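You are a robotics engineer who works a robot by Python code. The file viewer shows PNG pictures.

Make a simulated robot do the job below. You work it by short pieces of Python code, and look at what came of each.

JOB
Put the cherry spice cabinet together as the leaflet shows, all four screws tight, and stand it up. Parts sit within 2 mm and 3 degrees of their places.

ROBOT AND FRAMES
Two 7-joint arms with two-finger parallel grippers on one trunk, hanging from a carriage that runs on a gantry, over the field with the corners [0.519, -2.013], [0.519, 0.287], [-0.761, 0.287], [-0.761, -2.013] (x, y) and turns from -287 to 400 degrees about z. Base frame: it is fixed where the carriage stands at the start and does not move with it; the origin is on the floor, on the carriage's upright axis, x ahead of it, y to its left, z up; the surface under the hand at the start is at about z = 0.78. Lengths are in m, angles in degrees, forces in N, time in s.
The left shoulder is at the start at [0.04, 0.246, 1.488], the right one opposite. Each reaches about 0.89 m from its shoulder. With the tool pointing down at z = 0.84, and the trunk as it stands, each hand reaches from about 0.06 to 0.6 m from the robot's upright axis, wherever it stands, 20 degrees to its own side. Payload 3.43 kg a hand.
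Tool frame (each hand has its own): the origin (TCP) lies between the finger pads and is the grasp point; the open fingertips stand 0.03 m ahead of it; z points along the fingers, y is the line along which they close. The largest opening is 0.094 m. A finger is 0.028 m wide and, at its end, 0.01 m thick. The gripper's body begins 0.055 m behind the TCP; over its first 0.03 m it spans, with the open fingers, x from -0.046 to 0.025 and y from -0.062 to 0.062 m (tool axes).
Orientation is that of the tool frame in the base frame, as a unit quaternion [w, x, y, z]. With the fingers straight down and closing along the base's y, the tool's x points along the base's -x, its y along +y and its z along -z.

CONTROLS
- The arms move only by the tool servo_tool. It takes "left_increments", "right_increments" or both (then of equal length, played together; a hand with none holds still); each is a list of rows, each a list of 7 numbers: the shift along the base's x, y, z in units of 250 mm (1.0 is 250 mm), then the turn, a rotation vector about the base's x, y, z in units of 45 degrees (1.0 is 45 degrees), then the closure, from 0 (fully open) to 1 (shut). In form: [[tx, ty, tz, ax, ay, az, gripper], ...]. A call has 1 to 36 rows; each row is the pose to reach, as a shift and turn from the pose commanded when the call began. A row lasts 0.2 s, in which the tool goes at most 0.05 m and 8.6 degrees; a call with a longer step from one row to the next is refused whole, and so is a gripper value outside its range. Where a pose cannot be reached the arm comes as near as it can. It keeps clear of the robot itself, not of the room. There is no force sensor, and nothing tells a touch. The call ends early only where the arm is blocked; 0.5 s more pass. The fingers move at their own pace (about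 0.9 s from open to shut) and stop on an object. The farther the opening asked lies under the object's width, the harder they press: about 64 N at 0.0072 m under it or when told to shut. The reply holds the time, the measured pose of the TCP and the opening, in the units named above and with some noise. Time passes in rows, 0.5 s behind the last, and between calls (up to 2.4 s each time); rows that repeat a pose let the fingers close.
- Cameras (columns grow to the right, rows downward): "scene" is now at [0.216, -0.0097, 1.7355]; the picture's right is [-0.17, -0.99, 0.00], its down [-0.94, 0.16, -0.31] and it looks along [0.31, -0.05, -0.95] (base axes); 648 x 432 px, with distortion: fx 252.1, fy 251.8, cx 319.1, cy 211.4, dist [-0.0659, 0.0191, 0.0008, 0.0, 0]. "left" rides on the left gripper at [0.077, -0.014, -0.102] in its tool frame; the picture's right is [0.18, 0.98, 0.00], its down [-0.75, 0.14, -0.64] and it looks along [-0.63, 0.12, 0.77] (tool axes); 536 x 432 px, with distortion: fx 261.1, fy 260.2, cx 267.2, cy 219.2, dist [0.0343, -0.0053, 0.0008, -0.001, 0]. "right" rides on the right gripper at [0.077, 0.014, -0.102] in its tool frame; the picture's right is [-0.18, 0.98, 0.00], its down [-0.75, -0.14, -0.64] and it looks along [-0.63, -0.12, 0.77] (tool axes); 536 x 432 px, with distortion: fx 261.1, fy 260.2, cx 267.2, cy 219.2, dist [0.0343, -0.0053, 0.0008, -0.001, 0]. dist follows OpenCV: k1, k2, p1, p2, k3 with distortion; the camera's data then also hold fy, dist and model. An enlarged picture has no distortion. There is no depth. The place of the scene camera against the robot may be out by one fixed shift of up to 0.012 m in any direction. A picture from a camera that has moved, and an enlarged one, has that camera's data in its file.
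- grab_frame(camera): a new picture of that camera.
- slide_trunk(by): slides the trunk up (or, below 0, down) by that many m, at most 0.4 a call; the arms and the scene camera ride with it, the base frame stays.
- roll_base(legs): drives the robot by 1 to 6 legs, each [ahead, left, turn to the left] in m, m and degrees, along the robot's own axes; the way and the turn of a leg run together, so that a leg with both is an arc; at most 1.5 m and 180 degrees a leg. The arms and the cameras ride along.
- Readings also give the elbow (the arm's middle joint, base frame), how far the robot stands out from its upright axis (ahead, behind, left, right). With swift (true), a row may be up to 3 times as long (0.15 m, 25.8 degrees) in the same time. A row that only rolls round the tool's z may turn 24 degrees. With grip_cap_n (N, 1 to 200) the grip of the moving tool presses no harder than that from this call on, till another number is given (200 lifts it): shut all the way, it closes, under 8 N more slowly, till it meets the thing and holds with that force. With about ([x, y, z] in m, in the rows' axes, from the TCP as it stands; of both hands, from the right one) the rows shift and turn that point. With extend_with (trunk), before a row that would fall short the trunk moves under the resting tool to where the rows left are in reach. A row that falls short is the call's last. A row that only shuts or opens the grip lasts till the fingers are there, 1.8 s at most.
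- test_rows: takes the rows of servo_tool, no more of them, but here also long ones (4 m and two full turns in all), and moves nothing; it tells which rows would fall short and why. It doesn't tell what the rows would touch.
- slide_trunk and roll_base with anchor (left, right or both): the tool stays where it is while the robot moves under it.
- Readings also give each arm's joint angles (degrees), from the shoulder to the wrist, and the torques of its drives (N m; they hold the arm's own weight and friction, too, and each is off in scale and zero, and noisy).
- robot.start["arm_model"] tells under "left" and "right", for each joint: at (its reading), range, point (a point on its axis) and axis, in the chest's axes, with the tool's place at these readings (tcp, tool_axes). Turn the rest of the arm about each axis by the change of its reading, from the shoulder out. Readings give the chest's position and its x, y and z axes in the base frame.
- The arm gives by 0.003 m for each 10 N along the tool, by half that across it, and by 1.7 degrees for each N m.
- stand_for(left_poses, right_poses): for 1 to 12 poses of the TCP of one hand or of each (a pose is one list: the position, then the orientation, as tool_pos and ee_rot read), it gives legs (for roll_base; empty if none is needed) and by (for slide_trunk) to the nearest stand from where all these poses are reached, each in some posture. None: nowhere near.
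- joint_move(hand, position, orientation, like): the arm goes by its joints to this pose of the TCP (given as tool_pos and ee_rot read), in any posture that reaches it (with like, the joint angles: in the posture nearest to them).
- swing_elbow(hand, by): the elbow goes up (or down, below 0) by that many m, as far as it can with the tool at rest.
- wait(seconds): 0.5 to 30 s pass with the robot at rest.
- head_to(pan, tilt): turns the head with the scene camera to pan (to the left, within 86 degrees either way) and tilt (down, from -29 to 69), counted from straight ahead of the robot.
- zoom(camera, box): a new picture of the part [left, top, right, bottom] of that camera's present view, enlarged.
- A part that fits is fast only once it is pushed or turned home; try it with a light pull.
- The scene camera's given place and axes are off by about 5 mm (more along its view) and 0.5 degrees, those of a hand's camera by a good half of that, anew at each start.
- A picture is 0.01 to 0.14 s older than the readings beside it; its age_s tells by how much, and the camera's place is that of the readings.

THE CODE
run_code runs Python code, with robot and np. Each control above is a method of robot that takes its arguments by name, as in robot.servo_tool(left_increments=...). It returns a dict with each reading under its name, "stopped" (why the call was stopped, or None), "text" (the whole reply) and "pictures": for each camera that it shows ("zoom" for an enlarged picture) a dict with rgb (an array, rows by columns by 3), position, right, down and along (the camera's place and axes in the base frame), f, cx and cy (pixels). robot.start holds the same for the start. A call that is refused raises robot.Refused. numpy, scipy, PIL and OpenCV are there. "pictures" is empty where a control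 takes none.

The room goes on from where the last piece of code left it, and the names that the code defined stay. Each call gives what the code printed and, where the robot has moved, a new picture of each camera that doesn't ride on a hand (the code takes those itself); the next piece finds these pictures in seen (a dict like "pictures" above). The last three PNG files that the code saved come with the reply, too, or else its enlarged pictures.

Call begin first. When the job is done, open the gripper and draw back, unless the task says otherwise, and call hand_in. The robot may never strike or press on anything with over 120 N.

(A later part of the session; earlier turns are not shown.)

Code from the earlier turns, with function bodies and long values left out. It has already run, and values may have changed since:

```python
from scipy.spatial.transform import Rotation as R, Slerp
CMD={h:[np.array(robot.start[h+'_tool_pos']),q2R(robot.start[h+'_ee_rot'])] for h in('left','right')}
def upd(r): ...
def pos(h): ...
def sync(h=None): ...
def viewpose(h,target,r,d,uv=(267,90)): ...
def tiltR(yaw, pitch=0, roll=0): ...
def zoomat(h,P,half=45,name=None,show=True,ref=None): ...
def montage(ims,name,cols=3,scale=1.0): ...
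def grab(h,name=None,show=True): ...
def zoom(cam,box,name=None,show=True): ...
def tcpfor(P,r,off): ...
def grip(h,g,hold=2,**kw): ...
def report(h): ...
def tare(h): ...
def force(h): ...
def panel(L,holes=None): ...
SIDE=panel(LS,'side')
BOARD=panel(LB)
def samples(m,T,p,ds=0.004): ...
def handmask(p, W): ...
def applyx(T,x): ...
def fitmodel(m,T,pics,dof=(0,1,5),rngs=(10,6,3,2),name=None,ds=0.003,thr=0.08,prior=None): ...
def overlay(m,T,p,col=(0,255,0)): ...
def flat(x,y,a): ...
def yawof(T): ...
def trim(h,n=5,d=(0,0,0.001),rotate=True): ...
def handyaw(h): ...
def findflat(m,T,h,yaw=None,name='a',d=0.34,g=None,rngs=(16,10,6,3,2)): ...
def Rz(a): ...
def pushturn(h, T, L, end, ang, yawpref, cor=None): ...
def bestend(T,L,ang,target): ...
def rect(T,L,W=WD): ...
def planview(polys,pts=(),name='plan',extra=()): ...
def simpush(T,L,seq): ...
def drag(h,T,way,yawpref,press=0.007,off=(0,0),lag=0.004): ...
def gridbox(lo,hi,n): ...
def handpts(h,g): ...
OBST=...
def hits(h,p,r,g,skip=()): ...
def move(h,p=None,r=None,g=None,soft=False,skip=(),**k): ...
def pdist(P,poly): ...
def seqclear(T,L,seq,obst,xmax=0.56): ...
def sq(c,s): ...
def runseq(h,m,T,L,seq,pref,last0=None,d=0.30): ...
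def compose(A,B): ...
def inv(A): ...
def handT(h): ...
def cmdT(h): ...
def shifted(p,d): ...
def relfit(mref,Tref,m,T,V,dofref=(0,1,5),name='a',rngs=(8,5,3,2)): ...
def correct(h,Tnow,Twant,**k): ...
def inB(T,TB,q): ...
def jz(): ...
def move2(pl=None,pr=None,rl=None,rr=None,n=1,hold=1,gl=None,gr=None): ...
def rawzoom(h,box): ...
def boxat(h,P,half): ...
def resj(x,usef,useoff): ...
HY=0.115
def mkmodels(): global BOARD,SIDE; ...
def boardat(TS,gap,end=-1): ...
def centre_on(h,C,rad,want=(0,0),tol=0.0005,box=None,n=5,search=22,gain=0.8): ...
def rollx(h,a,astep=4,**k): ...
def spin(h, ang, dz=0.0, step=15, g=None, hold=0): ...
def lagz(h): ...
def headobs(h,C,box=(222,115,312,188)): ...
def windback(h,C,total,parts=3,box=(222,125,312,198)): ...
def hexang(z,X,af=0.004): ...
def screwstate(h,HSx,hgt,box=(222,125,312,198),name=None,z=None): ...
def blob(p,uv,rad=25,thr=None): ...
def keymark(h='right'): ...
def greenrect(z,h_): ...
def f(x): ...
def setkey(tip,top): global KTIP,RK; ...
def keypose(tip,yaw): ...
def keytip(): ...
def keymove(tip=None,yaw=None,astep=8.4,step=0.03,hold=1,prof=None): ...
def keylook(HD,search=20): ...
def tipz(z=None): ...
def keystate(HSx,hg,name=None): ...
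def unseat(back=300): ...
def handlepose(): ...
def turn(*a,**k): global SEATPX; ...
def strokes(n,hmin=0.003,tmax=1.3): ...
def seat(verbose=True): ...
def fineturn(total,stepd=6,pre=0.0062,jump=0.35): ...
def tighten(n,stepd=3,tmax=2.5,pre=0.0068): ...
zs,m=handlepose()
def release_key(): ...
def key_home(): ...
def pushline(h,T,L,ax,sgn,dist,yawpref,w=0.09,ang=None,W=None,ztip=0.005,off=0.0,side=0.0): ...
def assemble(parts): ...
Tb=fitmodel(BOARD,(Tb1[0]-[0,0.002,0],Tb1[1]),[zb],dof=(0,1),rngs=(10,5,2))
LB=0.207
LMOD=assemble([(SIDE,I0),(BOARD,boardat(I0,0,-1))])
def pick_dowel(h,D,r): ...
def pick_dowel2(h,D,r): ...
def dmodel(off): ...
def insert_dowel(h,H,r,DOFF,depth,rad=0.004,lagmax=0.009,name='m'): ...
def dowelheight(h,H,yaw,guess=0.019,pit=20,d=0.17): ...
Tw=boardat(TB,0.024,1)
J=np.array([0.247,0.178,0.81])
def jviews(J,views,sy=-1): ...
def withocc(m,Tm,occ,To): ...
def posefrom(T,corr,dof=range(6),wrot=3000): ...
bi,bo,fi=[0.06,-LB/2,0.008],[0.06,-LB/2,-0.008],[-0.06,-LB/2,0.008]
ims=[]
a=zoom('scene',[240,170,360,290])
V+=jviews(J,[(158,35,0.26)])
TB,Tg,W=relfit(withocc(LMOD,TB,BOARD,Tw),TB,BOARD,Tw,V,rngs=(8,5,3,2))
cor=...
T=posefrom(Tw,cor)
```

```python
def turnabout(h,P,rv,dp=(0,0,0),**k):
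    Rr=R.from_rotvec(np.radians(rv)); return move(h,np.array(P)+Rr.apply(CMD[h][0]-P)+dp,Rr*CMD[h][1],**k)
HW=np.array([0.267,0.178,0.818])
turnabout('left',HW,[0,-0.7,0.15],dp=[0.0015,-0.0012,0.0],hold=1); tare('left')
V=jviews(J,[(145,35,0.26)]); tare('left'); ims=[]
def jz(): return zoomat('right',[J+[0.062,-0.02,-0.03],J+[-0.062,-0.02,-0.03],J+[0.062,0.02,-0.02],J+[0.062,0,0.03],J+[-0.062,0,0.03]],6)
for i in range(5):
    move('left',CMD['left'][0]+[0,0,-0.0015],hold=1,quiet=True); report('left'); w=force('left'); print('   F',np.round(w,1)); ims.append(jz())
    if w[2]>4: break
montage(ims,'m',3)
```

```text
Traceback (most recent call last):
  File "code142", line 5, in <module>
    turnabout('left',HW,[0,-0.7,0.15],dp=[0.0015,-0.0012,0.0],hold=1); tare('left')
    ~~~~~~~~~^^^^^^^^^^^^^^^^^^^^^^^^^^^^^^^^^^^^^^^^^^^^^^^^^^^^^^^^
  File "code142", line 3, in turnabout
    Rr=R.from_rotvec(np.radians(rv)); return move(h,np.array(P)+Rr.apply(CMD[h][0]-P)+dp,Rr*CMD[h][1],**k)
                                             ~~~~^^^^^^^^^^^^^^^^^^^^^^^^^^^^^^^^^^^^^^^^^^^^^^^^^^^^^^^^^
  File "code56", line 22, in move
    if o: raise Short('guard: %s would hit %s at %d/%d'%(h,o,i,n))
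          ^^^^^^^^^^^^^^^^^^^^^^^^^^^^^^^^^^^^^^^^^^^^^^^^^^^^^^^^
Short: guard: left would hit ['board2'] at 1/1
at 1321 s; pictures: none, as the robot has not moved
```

```python
SKIP={'left':{'board1','board2'},'right':set()}
_hits=hits
def hits(h,p,r,g,skip=()): return _hits(h,p,r,g,tuple(skip)+tuple(SKIP[h]))
def handpts(h,g):
    o=0.047*(1-g); s=1 if h=='right' else -1
    return np.vstack([gridbox((-.014,o,-.05),(.014,o+.013,.03),(3,2,8)),gridbox((-.014,-o-.013,-.05),(.014,-o,.03),(3,2,8)),gridbox((-.046,-.062,-.135),(.025,.062,-.055),(6,10,7)),gridbox((.05,s*.014-.025,-.135),(.105,s*.014+.025,-.08),(4,4,4)),gridbox((-.05,-.05,-.24),(.05,.05,-.14),(6,6,6))])
OBST['board2']=((0.18,0.160,0.78),(0.316,0.195,1.035))
turnabout('left',HW,[0,-0.7,0.15],dp=[0.0015,-0.0012,0.0],hold=1)
V=jviews(J,[(145,35,0.27)]); tare('left'); ims=[]
def jz(): return zoomat('right',[J+[0.062,-0.02,-0.03],J+[-0.062,-0.02,-0.03],J+[0.062,0.02,-0.02],J+[0.062,0,0.03],J+[-0.062,0,0.03]],6)
for i in range(5):
    move('left',CMD['left'][0]+[0,0,-0.0015],hold=1,quiet=True); report('left'); w=force('left'); print('   F',np.round(w,1)); ims.append(jz())
    if w[2]>4: break
montage(ims,'m',3)
```

```text
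left at [0.1935 0.1768 0.9214] err mm [-0.4 -0.  -0.8] ang 0.2 open 0.0197
left cmd [0.1939 0.1768 0.9207] read-cmd [-0.4  0.6 -1.7] rot [-0.17 -0.03 -0.07] tq [2.33 0.02 1.54 9.07 0.28 1.36 0.37] open 0.0197
   F [-2.   1.2  1.5  0.1  0.2 -0.1]
left cmd [0.1939 0.1768 0.9192] read-cmd [ 1.4  1.2 -0.8] rot [-0.17 -0.11 -0.07] tq [ 1.56 -0.6   1.62  8.74  0.33  1.32  0.32] open 0.0197
   F [-1.1  1.8  2.1  0.1  0.3 -0.4]
left cmd [0.1939 0.1768 0.9177] read-cmd [ 1.1  1.1 -1.3] rot [0.08 0.13 0.18] tq [0.83 0.16 1.21 9.11 0.01 1.14 0.35] open 0.0197
   F [ 0.5  1.   0.7 -0.1 -0.1 -0.1]
left cmd [0.1939 0.1768 0.9162] read-cmd [-0.8  0.6 -0.3] rot [-0.01 -0.19  0.09] tq [0.84 0.29 1.16 7.94 0.1  0.53 0.29] open 0.0197
   F [-1.2  1.7  3.6 -0.1 -0.1 -0.2]
left cmd [0.1939 0.1768 0.9147] read-cmd [-1.5  1.3  0.7] rot [ 0.07 -0.27  0.18] tq [ 0.01 -0.7   0.55  6.69 -0.14  0.42  0.44] open 0.0197
   F [-0.9  3.7  6.7  0.2  0.2 -0.6]
at 1325 s; pictures: scene, m.png
```

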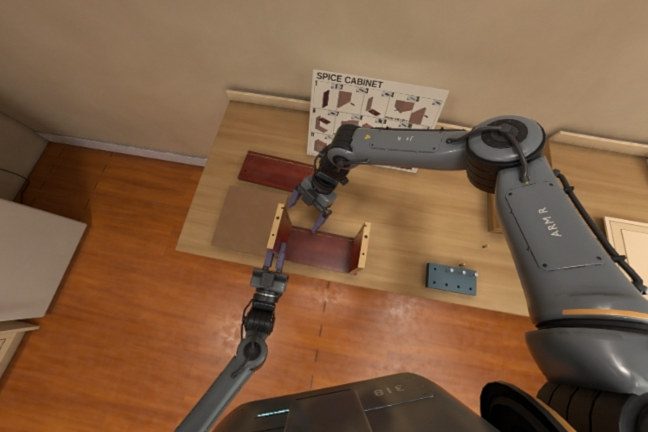

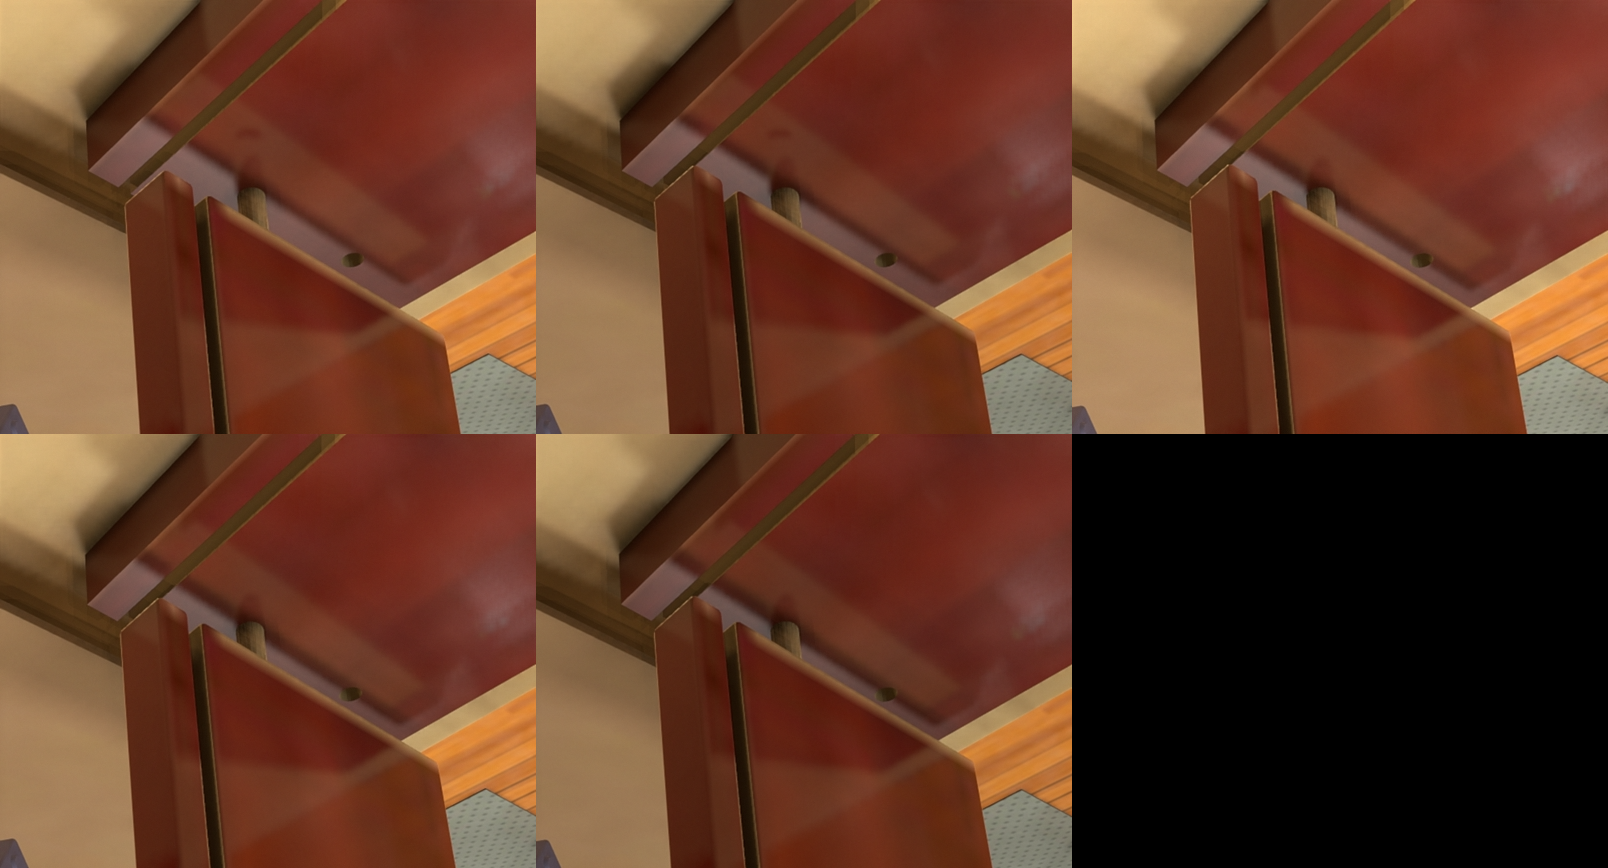

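```python
import inspect
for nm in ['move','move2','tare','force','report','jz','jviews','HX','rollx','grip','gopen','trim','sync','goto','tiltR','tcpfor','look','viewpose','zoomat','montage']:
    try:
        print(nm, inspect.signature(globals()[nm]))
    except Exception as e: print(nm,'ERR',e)
print(CMD)
print(OBST); print(SKIP)
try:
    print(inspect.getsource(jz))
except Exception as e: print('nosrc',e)
```

```text
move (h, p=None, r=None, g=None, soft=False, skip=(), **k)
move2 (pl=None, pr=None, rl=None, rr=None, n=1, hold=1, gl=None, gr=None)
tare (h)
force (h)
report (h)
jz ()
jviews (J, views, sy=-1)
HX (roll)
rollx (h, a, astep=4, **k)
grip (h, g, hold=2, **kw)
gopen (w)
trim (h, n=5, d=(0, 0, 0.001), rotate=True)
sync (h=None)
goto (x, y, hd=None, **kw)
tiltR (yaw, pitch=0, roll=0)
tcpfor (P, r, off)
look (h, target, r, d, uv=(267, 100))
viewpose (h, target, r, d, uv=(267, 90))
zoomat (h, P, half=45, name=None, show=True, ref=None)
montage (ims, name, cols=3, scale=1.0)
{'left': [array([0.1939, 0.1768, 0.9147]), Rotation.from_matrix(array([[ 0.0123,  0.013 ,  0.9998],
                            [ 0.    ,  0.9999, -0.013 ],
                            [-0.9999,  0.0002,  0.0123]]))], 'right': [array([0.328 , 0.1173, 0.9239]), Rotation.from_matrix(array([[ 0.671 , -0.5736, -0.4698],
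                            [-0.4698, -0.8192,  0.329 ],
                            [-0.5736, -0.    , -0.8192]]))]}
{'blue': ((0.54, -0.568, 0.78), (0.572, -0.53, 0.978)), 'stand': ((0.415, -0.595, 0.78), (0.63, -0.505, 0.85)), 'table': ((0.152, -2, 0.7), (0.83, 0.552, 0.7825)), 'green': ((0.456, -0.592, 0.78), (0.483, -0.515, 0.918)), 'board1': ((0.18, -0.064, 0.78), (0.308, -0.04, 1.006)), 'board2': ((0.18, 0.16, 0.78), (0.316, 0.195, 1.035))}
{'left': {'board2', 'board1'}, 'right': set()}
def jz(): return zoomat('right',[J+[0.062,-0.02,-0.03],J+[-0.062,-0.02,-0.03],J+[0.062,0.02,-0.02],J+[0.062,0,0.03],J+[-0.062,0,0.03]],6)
at 1325 s; pictures: none, as the robot has not moved
```

```python
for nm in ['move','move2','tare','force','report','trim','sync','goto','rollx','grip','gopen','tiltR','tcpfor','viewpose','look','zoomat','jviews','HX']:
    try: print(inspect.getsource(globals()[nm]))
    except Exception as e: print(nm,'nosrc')
r_=robot.wait(0.5)
print(force('left'))
z=jz()
```

```text
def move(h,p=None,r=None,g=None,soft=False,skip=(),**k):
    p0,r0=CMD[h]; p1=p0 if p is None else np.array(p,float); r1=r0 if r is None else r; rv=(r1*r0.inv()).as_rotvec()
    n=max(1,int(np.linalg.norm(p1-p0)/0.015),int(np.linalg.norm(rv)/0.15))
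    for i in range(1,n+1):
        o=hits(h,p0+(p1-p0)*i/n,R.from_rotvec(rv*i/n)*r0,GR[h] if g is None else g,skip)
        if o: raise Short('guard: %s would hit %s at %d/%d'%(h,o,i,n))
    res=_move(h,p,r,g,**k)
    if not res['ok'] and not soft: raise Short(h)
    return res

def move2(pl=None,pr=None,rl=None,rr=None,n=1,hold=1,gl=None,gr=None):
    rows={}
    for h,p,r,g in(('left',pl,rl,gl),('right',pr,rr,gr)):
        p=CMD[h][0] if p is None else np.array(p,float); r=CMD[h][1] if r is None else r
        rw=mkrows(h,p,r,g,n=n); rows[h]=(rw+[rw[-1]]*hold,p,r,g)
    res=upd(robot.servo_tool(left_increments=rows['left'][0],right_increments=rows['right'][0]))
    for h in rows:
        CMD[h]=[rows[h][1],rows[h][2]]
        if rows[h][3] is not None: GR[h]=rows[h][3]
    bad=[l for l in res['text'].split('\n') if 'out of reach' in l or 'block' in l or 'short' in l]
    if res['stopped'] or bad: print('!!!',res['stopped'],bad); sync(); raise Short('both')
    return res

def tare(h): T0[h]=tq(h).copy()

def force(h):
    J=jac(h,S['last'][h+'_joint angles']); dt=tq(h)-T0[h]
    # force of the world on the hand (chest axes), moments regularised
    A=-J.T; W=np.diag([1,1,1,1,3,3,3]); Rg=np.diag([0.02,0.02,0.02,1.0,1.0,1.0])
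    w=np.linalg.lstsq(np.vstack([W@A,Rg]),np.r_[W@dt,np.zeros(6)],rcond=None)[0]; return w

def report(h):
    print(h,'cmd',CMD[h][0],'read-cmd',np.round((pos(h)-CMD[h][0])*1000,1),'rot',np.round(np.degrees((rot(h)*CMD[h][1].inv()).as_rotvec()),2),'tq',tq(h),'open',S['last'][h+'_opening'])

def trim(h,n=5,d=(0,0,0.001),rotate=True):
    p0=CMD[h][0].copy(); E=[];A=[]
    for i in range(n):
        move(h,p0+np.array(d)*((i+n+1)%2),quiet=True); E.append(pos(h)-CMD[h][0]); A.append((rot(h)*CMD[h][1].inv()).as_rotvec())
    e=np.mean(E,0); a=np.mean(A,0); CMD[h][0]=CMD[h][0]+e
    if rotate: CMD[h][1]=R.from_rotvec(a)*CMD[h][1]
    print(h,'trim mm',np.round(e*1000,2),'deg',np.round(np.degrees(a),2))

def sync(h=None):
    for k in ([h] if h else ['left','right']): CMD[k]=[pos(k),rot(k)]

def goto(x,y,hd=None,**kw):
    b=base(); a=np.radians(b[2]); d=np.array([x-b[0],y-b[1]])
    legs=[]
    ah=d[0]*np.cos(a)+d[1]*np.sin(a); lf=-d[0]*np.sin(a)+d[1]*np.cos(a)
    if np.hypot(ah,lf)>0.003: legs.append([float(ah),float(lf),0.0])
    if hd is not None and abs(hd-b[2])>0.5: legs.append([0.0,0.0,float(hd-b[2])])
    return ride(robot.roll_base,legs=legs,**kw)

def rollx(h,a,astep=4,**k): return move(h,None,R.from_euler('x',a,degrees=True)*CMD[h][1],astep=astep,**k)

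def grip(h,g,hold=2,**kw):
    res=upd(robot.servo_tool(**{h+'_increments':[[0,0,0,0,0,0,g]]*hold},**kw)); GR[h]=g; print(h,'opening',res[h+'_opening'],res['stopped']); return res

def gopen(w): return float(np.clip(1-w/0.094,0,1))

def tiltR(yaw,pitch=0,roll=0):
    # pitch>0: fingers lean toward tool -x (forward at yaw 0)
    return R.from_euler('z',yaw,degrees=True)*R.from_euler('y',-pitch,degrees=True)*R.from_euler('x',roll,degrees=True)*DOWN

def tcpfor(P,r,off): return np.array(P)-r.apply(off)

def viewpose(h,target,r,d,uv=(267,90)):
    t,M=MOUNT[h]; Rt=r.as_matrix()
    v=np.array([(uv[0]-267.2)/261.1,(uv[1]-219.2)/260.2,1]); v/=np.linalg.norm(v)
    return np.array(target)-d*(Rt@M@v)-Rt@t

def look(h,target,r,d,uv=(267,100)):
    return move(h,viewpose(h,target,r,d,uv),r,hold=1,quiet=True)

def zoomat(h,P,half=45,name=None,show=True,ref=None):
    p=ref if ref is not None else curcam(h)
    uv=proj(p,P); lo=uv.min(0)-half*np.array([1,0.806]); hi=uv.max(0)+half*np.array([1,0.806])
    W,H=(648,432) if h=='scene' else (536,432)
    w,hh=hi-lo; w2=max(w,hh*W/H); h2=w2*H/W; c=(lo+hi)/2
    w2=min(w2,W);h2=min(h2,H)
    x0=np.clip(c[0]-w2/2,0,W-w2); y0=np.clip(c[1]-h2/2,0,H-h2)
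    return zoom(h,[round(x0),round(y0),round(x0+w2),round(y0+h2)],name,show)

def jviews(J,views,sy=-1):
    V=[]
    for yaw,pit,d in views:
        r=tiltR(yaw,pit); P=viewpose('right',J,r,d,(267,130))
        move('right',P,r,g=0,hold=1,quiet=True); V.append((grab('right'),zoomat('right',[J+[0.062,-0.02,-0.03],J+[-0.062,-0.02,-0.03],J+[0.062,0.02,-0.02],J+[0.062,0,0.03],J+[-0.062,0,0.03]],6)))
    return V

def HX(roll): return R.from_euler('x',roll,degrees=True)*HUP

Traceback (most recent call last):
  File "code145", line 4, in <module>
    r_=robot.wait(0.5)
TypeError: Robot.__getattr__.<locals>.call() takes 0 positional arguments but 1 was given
at 1325 s; pictures: none, as the robot has not moved
```

```python
r_=upd(robot.wait(seconds=0.5))
print(force('left')); report('left')
z=jz()
```

```text
[-1.51    3.1751  6.3106  0.0006  0.0337 -0.1895]
left cmd [0.1939 0.1768 0.9147] read-cmd [-1.5  1.3  0.5] rot [ 0.07 -0.43  0.18] tq [ 0.44  0.15  0.34  6.87 -0.33  0.26  0.38] open 0.0197
at 1325 s; pictures: scene, 1542_zoom.png
```

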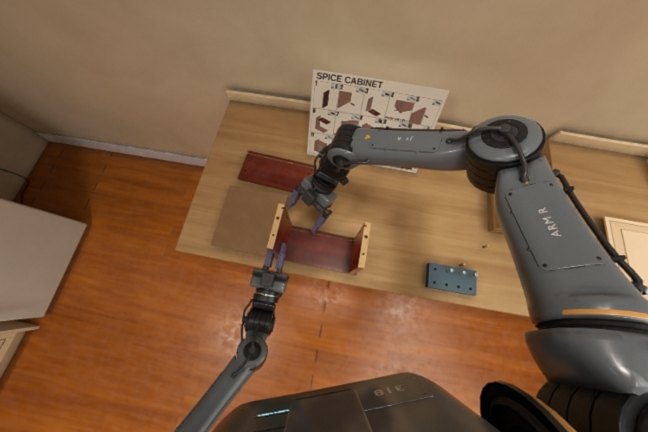

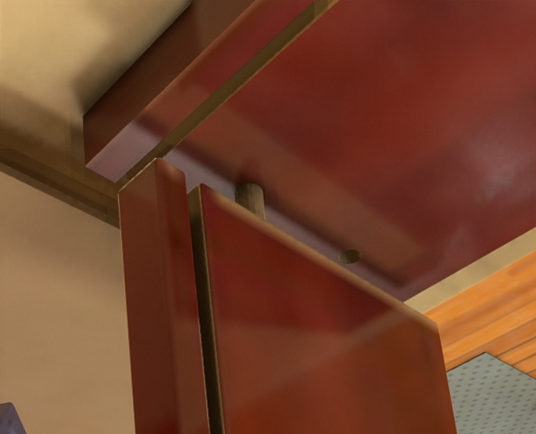

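```python
for i in range(3):
    p=CMD['left'][0]-[0,0,0.002]
    move('left',p,hold=1,quiet=True)
    f=force('left'); print(np.round(f,2)); report('left')
    if f[2]>13: break
z=jz()
```

```text
[-1.36  1.78  6.84 -0.13 -0.23 -0.11]
left cmd [0.1939 0.1768 0.9127] read-cmd [-0.8  1.2  1.7] rot [-0.01 -0.27  0.26] tq [-0.26  0.77  1.09  6.43 -0.2  -0.19  0.32] open 0.0197
[-3.39  3.78 11.63 -0.12 -0.04 -0.13]
left cmd [0.1939 0.1768 0.9107] read-cmd [0.3 2.5 2.4] rot [ 0.07 -0.27  0.01] tq [-0.2   0.94  0.11  4.56 -0.53 -0.87  0.3 ] open 0.0197
[-5.49  3.62 14.1  -0.02 -0.08 -0.02]
left cmd [0.1939 0.1768 0.9087] read-cmd [-0.3  1.3  3.2] rot [-0.01 -0.43  0.09] tq [-0.12  1.02  0.94  3.74 -0.61 -1.34  0.4 ] open 0.0197
at 1327 s; pictures: scene, 1547_zoom.png
```

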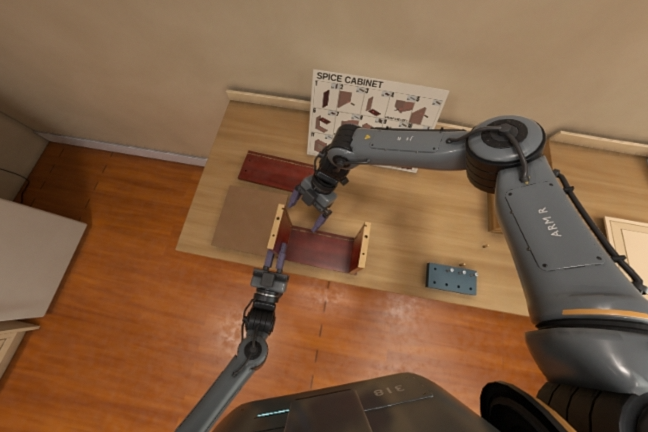

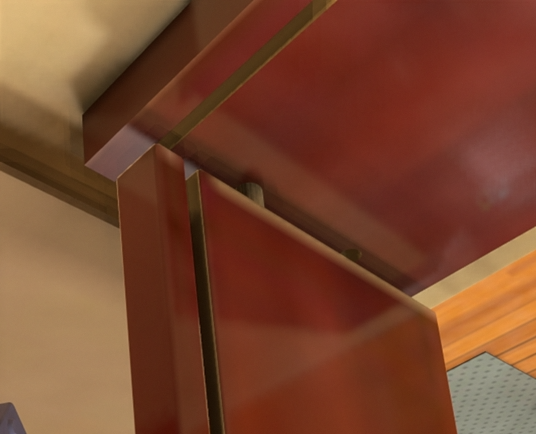

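```python
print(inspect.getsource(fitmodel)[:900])
V=jviews(J,[(145,35,0.27),(180,30,0.28),(205,30,0.29)])
Tg=boardat(TB,0.011,end=1)
mref=withocc(LMOD,TB,BOARD,Tg); m=withocc(BOARD,Tg,SIDE,TB)
TB2,Tb,W=relfit(mref,TB,m,Tg,V,name='a')
print('dowel hole',inB(Tb,TB2,[0.02,-LB/2,0]),inB(Tb,TB2,[0.02,LB/2,0]))
print('pilot',inB(Tb,TB2,[-0.025,-LB/2,0]),inB(Tb,TB2,[-0.025,LB/2,0]))
```

```text
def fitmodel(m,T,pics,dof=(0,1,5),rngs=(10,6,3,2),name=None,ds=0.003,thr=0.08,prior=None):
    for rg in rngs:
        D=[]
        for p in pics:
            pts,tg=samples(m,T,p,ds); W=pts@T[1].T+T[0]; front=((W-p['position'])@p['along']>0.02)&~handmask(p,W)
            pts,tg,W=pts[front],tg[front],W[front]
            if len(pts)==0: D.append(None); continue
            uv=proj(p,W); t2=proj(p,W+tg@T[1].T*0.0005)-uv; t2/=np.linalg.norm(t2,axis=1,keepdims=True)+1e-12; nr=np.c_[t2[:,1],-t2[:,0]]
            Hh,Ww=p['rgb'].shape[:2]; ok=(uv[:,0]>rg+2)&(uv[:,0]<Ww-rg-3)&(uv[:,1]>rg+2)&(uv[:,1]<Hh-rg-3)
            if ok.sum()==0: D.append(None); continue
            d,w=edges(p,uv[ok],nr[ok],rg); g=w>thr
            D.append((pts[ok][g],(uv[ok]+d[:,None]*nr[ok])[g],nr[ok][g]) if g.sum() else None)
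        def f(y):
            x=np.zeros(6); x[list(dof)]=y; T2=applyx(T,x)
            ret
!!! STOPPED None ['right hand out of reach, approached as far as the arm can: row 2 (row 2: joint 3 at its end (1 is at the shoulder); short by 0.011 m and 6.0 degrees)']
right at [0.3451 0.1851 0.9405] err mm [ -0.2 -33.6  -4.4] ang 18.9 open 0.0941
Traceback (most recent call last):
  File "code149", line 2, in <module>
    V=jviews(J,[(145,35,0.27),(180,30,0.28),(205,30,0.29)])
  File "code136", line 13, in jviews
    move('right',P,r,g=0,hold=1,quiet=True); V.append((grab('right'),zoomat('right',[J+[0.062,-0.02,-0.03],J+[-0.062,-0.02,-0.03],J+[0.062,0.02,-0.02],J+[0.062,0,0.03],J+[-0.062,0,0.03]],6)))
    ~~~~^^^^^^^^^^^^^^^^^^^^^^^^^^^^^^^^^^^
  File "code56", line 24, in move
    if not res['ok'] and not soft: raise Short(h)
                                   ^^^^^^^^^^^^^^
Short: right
at 1330 s; pictures: scene, 1551_zoom.png, 1554_zoom.png
```

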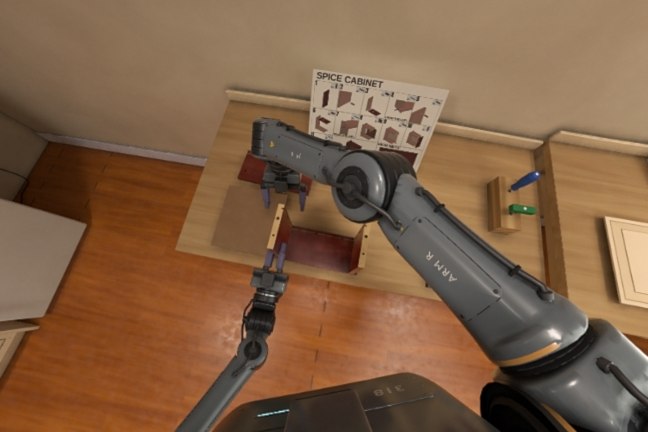

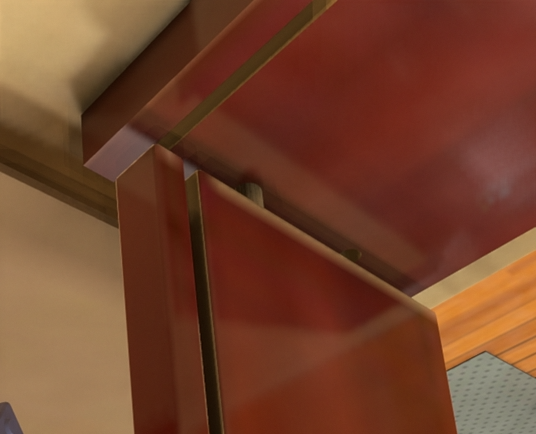

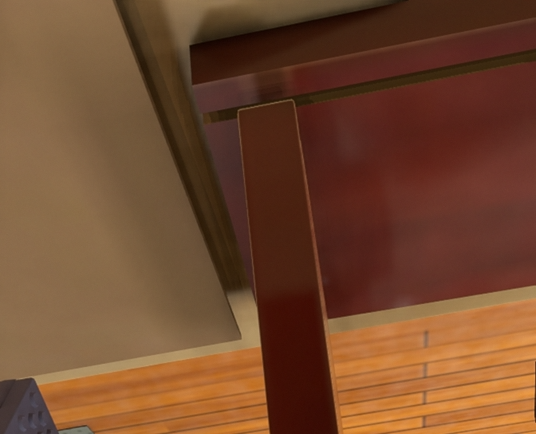

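```python
sync('right')
V=jviews(J,[(175,30,0.28),(150,35,0.27),(125,28,0.28)])
Tg=boardat(TB,0.011,end=1)
mref=withocc(LMOD,TB,BOARD,Tg); m=withocc(BOARD,Tg,SIDE,TB)
TB2,Tb,W=relfit(mref,TB,m,Tg,V,name='a')
print('dowel hole',inB(Tb,TB2,[0.02,-LB/2,0]),inB(Tb,TB2,[0.02,LB/2,0]))
print('pilot',inB(Tb,TB2,[-0.025,-LB/2,0]),inB(Tb,TB2,[-0.025,LB/2,0]))
```

```text
fit pos [0.2457 0.0622 0.7875] eul [ 0.    0.   -0.83] n 181 inl 0.70
  fit pos [0.246  0.0614 0.789 ] eul [ 0.    0.   -0.83] n 118 inl 0.98
  fit pos [0.2462 0.0618 0.7882] eul [ 0.    0.   -0.83] n 91 inl 0.98
  fit pos [0.2463 0.0616 0.7882] eul [ 0.    0.   -0.83] n 72 inl 0.96
  fit pos [0.2466 0.1786 0.9103] eul [89.24 -0.73 -1.22] n 958 inl 0.66
rel pos [ -0.7197 116.4182 122.7801] rel R [[0.9999, -0.0127, -0.0069], [-0.0068, 0.0133, -0.9999], [0.0128, 0.9998, 0.0132]]
dowel hole [ 20.5908 114.9074  19.553 ] [ 17.9656 117.6583 226.5181]
pilot [-24.4045 115.212   18.9782] [-27.0297 117.9628 225.9433]
at 1334 s; pictures: scene, a.png
```

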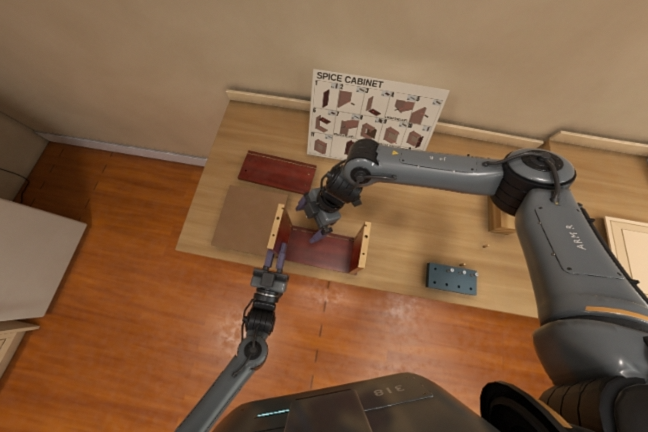

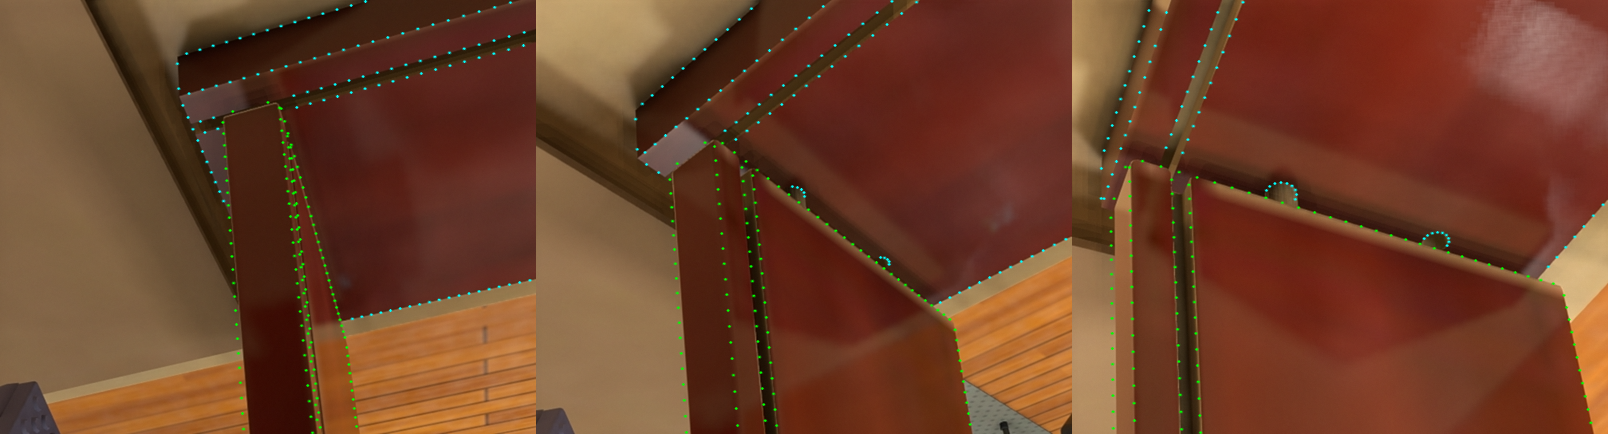

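```python
TB=TB2
Dp=TB[0]+TB[1]@np.array([0.02,HY,0.02])
Rz=R.from_euler('z',0.5,degrees=True)
p=Dp+Rz.apply(CMD['left'][0]-Dp)
move('left',p+[0,0,0.001],Rz*CMD['left'][1],hold=1,quiet=True)
move('left',p,hold=1,quiet=True)
print(np.round(force('left'),2)); report('left')
V=jviews(J,[(125,28,0.28),(150,35,0.27),(175,30,0.28)])
TB2,Tb,W=relfit(mref,TB,m,Tb,V,name='a')
print('dowel hole',inB(Tb,TB2,[0.02,-LB/2,0]),inB(Tb,TB2,[0.02,LB/2,0]))
print('pilot',inB(Tb,TB2,[-0.025,-LB/2,0]),inB(Tb,TB2,[-0.025,LB/2,0]))
```

```text
[-4.83  2.17 13.05  0.01  0.1  -0.1 ]
left cmd [0.1939 0.1762 0.9087] read-cmd [-0.6  1.6  2.1] rot [-0.09 -0.35  0.16] tq [-0.15  1.01  1.94  4.02 -0.22 -0.98  0.34] open 0.0197
  fit pos [0.2449 0.0626 0.7875] eul [ 0.    0.   -1.36] n 248 inl 0.56
  fit pos [0.2458 0.0625 0.788 ] eul [ 0.    0.   -1.36] n 70 inl 0.74
  fit pos [0.2453 0.0613 0.7879] eul [ 0.    0.   -1.36] n 96 inl 0.82
  fit pos [0.2448 0.0625 0.7878] eul [ 0.    0.   -1.36] n 127 inl 0.76
  fit pos [0.247  0.1782 0.9108] eul [89.29 -0.78 -0.87] n 942 inl 0.67
rel pos [ -0.7265 115.6164 123.2597] rel R [[0.9999, -0.0137, 0.0083], [0.0085, 0.0122, -0.9999], [0.0136, 0.9998, 0.0123]]
dowel hole [ 20.6931 114.5232  20.05  ] [ 17.8486 117.0494 227.015 ]
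pilot [-24.3011 114.1409  19.4362] [-27.1456 116.6671 226.4013]
at 1338 s; pictures: scene, a.png
```

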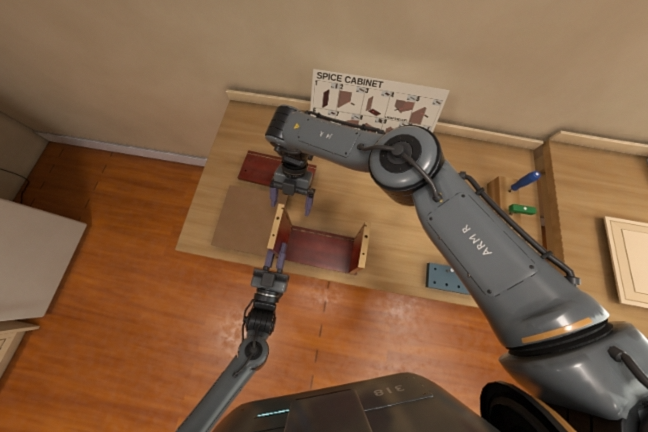

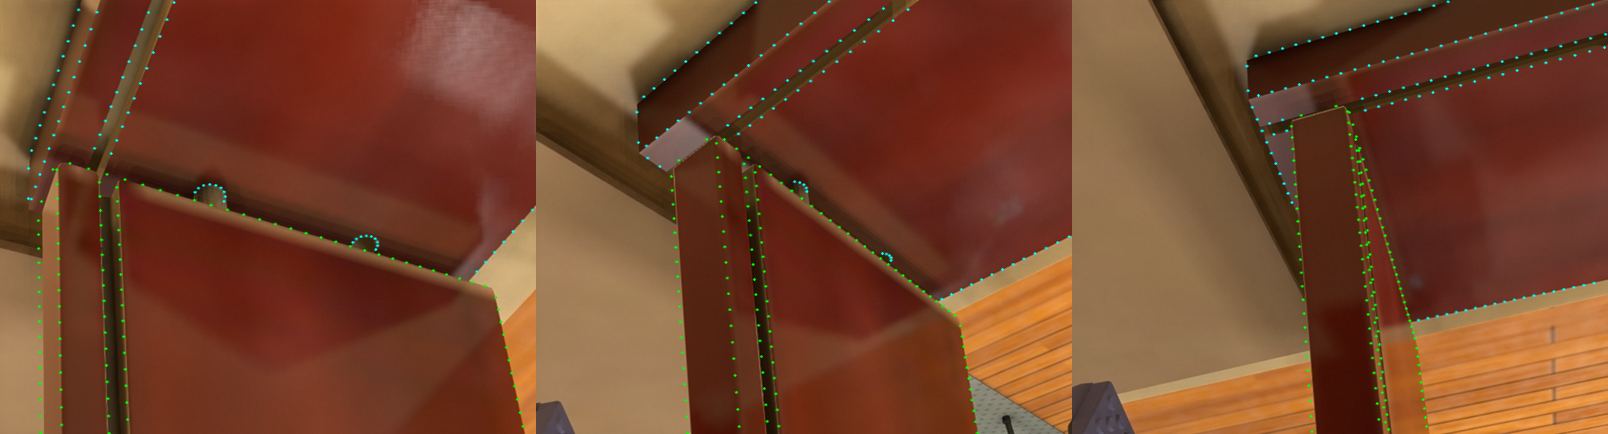

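```python
move('right',CMD['right'][0]+[0.02,0,0.15],quiet=True)
r=tiltR(90,0)
C=np.array([0.247,0.062,1.005])
P=viewpose('right',C,r,0.25,(267,130)); print(P)
move('right',P,r,hold=1,quiet=True)
p=grab('right','a')
T1=boardat(TB,0,end=-1)
z1=zoomat('right',[T1[0]+[0.062,0,0.104],T1[0]+[-0.062,0,0.104]],10,'z1')
z2=zoomat('right',[Tb[0]+[0.062,0,0.104],Tb[0]+[-0.062,0,0.104]],10,'z2')
```

```text
[0.245  0.0515 1.1376]
at 1343 s; pictures: scene, a.png, z1.png, z2.png
```

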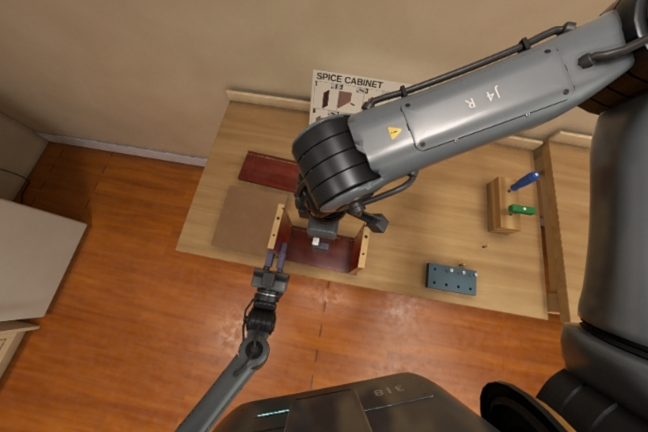

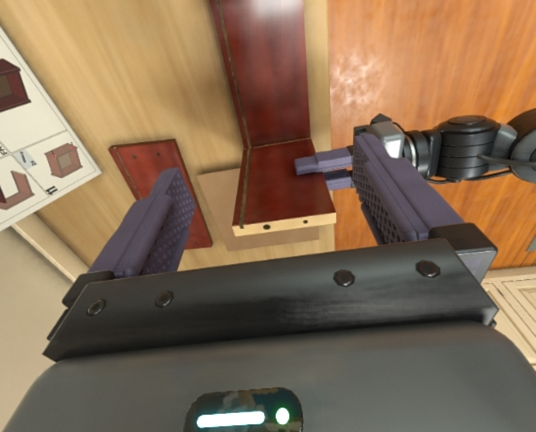

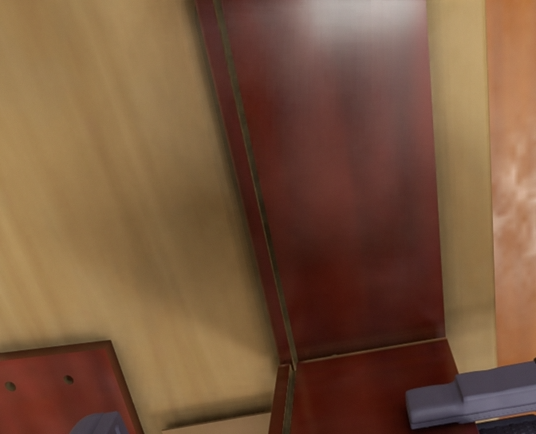

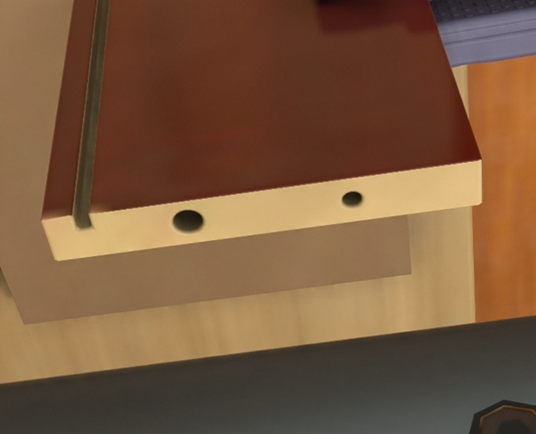

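```python
Ts=fitmodel(mref,TB,[p,z1],dof=(0,1,5),rngs=(6,4,2))
Tt=fitmodel(m,Tb,[p,z1,z2],dof=range(6),rngs=(8,5,3,2))
montage([overlay(mref,Ts,z1),overlay(m,Tt,z1),overlay(m,Tt,z2)],'a',3)
rel=compose(inv(Ts),Tt); print(rel)
print('top dowel hole',Tt[0]+Tt[1]@np.array([0.02,LB/2,0]))
```

```text
fit pos [0.2462 0.0559 0.7875] eul [ 0.    0.   -1.11] n 452 inl 0.79
  fit pos [0.248  0.1772 0.9084] eul [89.67 -0.42 -0.53] n 790 inl 0.75
(array([-0.0005,  0.1213,  0.1209]), array([[ 0.9999, -0.0074,  0.0101],
       [ 0.0102,  0.0057, -0.9999],
       [ 0.0074,  1.    ,  0.0058]]))
top dowel hole [0.2672 0.1776 1.012 ]
at 1343 s; pictures: a.png
```

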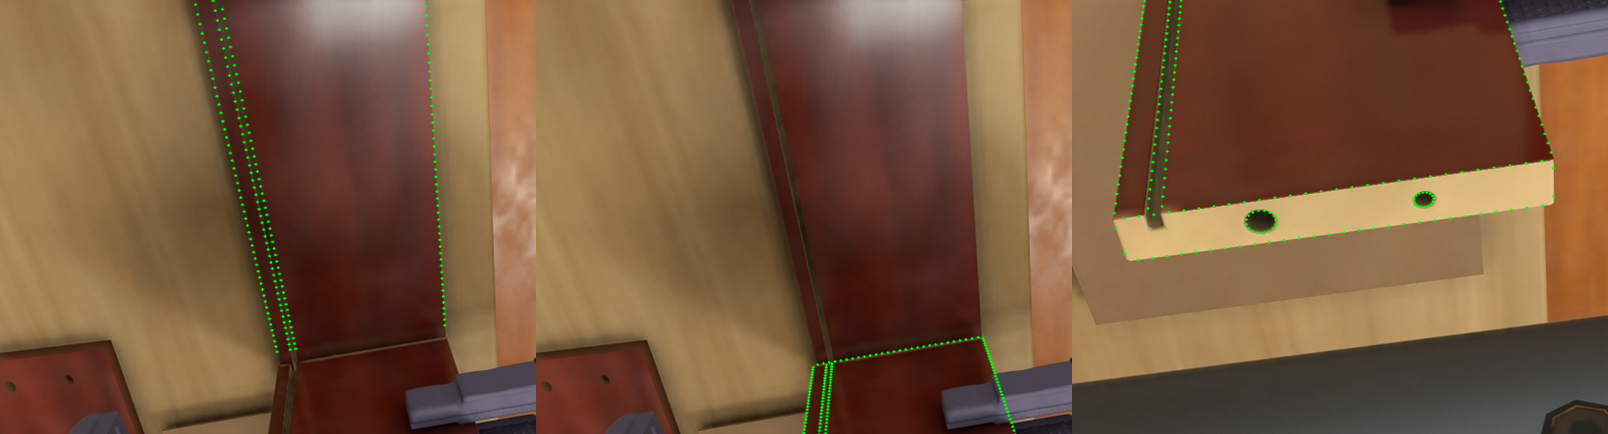

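```python
PP_=[]
for yaw,pit,d,uv in [(90,-20,0.30,(267,110)),(150,-5,0.30,(267,120))]:
    r=tiltR(yaw,pit); P=viewpose('right',np.array([0.247,0.062,0.96]),r,d,uv); print(P)
    move('right',P,r,hold=1,quiet=True)
    p=grab('right'); 
    z=zoomat('right',[T1[0]+[0.062,0,0.104],T1[0]+[-0.062,0,0.104],Tb[0]+[0.062,0,0.104],Tb[0]+[-0.062,0,0.104]],10)
    PP_.append((p,z))
    Ts=fitmodel(mref,TB,[p,z],dof=(0,1,5),rngs=(6,4,2))
    Ts6=fitmodel(mref,Ts,[p,z],dof=range(6),rngs=(4,2))
    Tt=fitmodel(m,Tb,[p,z],dof=range(6),rngs=(8,5,3,2))
    q=dict(z); q['rgb']=overlay(mref,Ts6,z,(0,255,255)); PP_[-1]+=(overlay(m,Tt,q),)
    print('rel',compose(inv(Ts6),Tt))
montage([x[2] for x in PP_],'a',2)
```

```text
[0.2452 0.1167 1.1379]
  fit pos [0.2465 0.0615 0.7875] eul [ 0.    0.   -1.21] n 764 inl 0.79
  fit pos [0.2465 0.0616 0.7879] eul [ 0.91  0.17 -1.14] n 768 inl 0.79
  fit pos [0.2489 0.1784 0.9067] eul [90.13 -0.33 -0.62] n 719 inl 0.76
rel (array([-0.0003,  0.1186,  0.1169]), array([[ 0.9999, -0.0087,  0.009 ],
       [ 0.0092,  0.0136, -0.9999],
       [ 0.0086,  0.9999,  0.0137]]))
[0.2476 0.0576 1.1437]
  fit pos [0.2466 0.0623 0.7875] eul [ 0.    0.   -0.89] n 833 inl 0.93
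  fit pos [0.2464 0.0615 0.7854] eul [-0.08 -0.09 -0.97] n 841 inl 0.94
  fit pos [0.2477 0.179  0.9076] eul [90.4  -0.36 -0.36] n 668 inl 0.74
rel (array([-0.0005,  0.1173,  0.1223]), array([[ 0.9999, -0.0046,  0.0106],
       [ 0.0106, -0.0086, -0.9999],
       [ 0.0047,  1.    , -0.0085]]))
at 1346 s; pictures: scene, a.png
```

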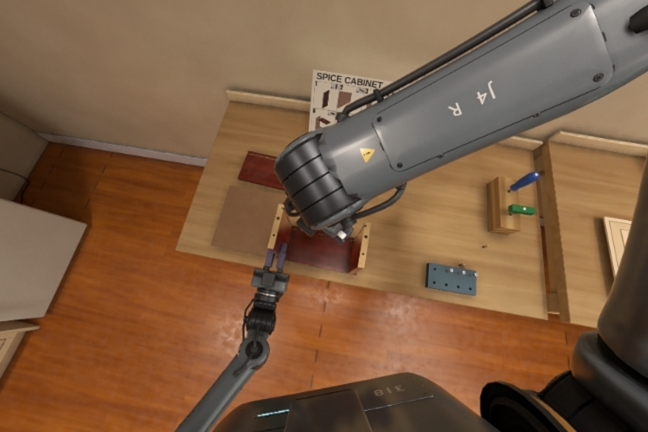

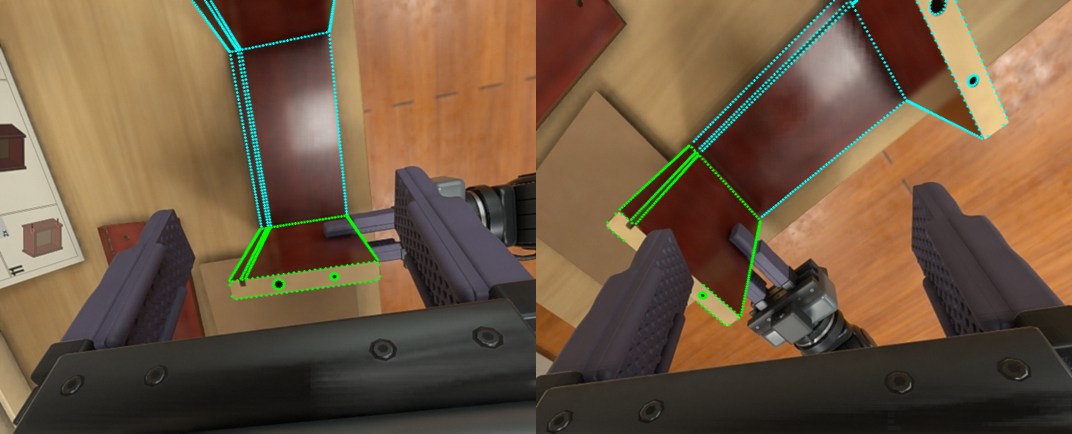

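```python
Rz=R.from_euler('z',-0.55,degrees=True)
p=Dp+Rz.apply(CMD['left'][0]-Dp)
move('left',p+[0,0,0.001],Rz*CMD['left'][1],hold=1,quiet=True)
move('left',p,hold=1,quiet=True)
print(np.round(force('left'),2)); report('left')
def relcheck(Tb):
    p=grab('right'); 
    z=zoomat('right',[T1[0]+[0.062,0,0.104],T1[0]+[-0.062,0,0.104],Tb[0]+[0.062,0,0.104],Tb[0]+[-0.062,0,0.104]],10)
    Ts=fitmodel(mref,TB,[p,z],dof=(0,1,5),rngs=(6,4,2))
    Ts6=fitmodel(mref,Ts,[p,z],dof=range(6),rngs=(4,2))
    Tt=fitmodel(m,Tb,[p,z],dof=range(6),rngs=(8,5,3,2))
    rel=compose(inv(Ts6),Tt); print('rel',rel[0]*1000,'yaw %.2f'%np.degrees(rel[1][1,0]))
    return Ts,Tt
Ts,Tt=relcheck(Tb)
```

```text
[-2.4   1.56 11.74  0.    0.    0.03]
left cmd [0.1939 0.1769 0.9087] read-cmd [-0.1  0.8  1.3] rot [-0.09 -0.35  0.39] tq [-0.94  1.42  1.24  4.29 -0.4  -0.8   0.38] open 0.0197
  fit pos [0.246  0.0621 0.7875] eul [ 0.    0.   -0.99] n 825 inl 0.94
  fit pos [0.2458 0.0612 0.7854] eul [-0.15  0.   -1.09] n 834 inl 0.95
  fit pos [0.2475 0.1791 0.9074] eul [90.32 -0.3  -0.87] n 673 inl 0.74
rel [ -0.5275 117.5657 122.2271] yaw 0.21
at 1347 s; pictures: scene, 1595_zoom.png
```

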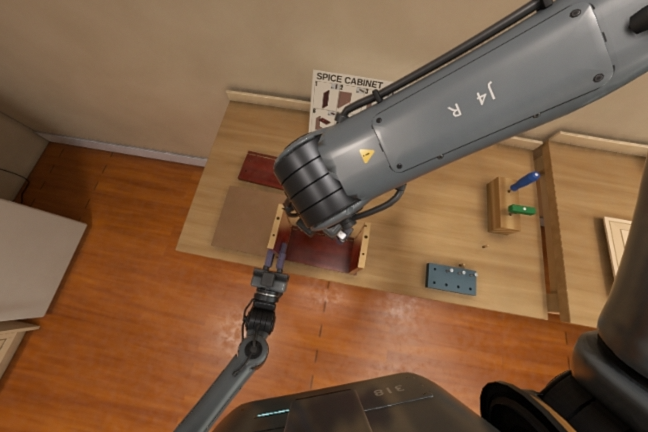

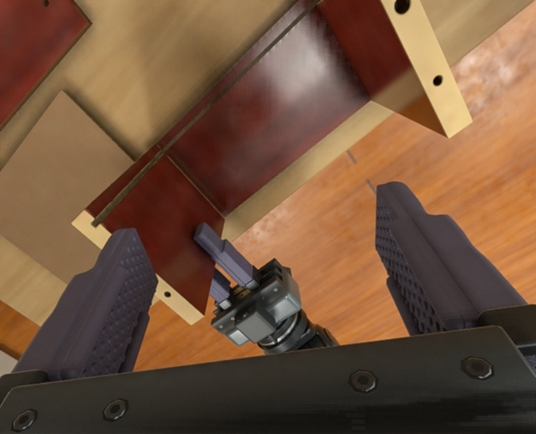

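```python
TB=Ts
r=tiltR(90,15); off=np.array([0.014,0,0.03])
PT=np.array([0.2665,0.178,1.014])
move('right',tcpfor(PT+[0,0,0.05],r,off),r,g=1,hold=2,quiet=True)
grip('right',1,hold=2)
trim('right')
move('right',tcpfor(PT+[0,0,0.008],r,off),r,hold=1,quiet=True,skip=('board2',))
move('right',tcpfor(PT+[0,0,0.005],r,off),r,hold=1,quiet=True,skip=('board2',))
tare('right')
for i in range(8):
    fl=force('left')[2]
    move2(pl=CMD['left'][0]-[0,0,0.002 if fl<8 else 0],pr=CMD['right'][0]-[0,0,0.002])
    fr=force('right'); fl=force('left')
    print('R tip cmd %.4f read %.4f'%((CMD['right'][0]+r.apply(off))[2],(pos('right')+r.apply(off))[2]),np.round(fr[:3],1),'L cmd %.4f read %.4f'%(CMD['left'][0][2],pos('left')[2]),np.round(fl[:3],1))
    if fr[2]>40: break
```

```text
right opening 0.0 None
right trim mm [-0.6  1.7  1.2] deg [-0.06 -0.19  0.22]
R tip cmd 1.0170 read 1.0166 [-0.  -0.8  0.2] L cmd 0.9087 read 0.9100 [-2.1  2.2 11.1]
R tip cmd 1.0150 read 1.0139 [ 0.1 -0.4 -0.1] L cmd 0.9087 read 0.9100 [-3.8  2.9 12.5]
R tip cmd 1.0130 read 1.0147 [0.6 0.7 1.7] L cmd 0.9087 read 0.9100 [-1.1  1.6  9.8]
R tip cmd 1.0110 read 1.0144 [-0.3  0.9  5.6] L cmd 0.9087 read 0.9099 [-3.6  2.9 14.3]
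R tip cmd 1.0090 read 1.0126 [-0.7  0.1  9. ] L cmd 0.9087 read 0.9098 [-2.3  2.7  9.7]
R tip cmd 1.0070 read 1.0121 [-0.4 -1.7 10.8] L cmd 0.9087 read 0.9094 [-1.   3.3  9.6]
R tip cmd 1.0050 read 1.0120 [-0.9 -0.2 13.5] L cmd 0.9087 read 0.9096 [-1.8  2.9  8.3]
R tip cmd 1.0030 read 1.0106 [-2.4 -1.6 18.3] L cmd 0.9087 read 0.9091 [-1.7  2.1  6. ]
at 1358 s; pictures: scene
```

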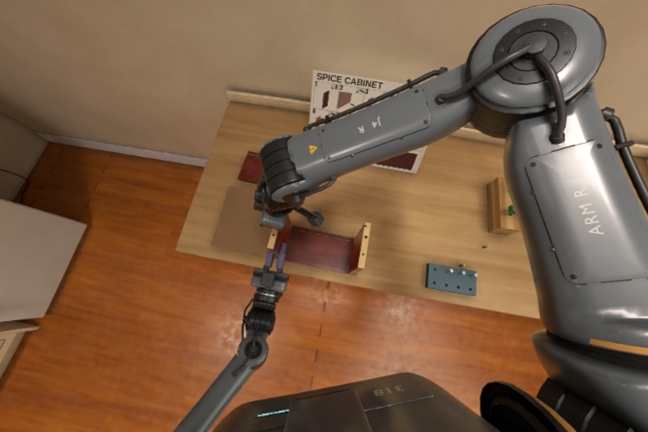

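```python
for i in range(12):
    fl=force('left')[2]
    move2(pl=CMD['left'][0]-[0,0,0.0015 if fl<6 else 0],pr=CMD['right'][0]-[0,0,0.002])
    fr=force('right'); fl=force('left')
    print('R tip cmd %.4f read %.4f'%((CMD['right'][0]+r.apply(off))[2],(pos('right')+r.apply(off))[2]),np.round(fr[:3],1),'L cmd %.4f read %.4f'%(CMD['left'][0][2],pos('left')[2]),np.round(fl[:3],1))
    if fr[2]>41: break
p=grab('left','a')
```

```text
R tip cmd 1.0010 read 1.0103 [-0.7 -1.5 20.3] L cmd 0.9087 read 0.9087 [-1.   2.4  5. ]
R tip cmd 0.9990 read 1.0090 [-1.7 -1.7 23.8] L cmd 0.9072 read 0.9074 [ 3.4 -1.   0.7]
R tip cmd 0.9970 read 1.0066 [-3.1 -3.6 26.8] L cmd 0.9057 read 0.9046 [2.  1.4 3.9]
R tip cmd 0.9950 read 1.0067 [-2.7 -3.  26.8] L cmd 0.9042 read 0.9042 [1.5 2.  5.2]
R tip cmd 0.9930 read 1.0064 [-3.6 -3.9 29.3] L cmd 0.9027 read 0.9040 [-0.8  4.   9. ]
R tip cmd 0.9910 read 1.0052 [-4.1 -4.5 32.5] L cmd 0.9027 read 0.9035 [0.8 3.9 5.3]
R tip cmd 0.9890 read 1.0029 [-4.5 -5.  34.4] L cmd 0.9012 read 0.9024 [1.3 1.7 5.7]
R tip cmd 0.9870 read 1.0022 [-3.9 -4.3 34.4] L cmd 0.8997 read 0.9006 [0.1 2.6 9.2]
R tip cmd 0.9850 read 1.0021 [-5.4 -5.7 41.1] L cmd 0.8997 read 0.9006 [0.7 3.2 9.5]
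at 1364 s; pictures: scene, a.png
```

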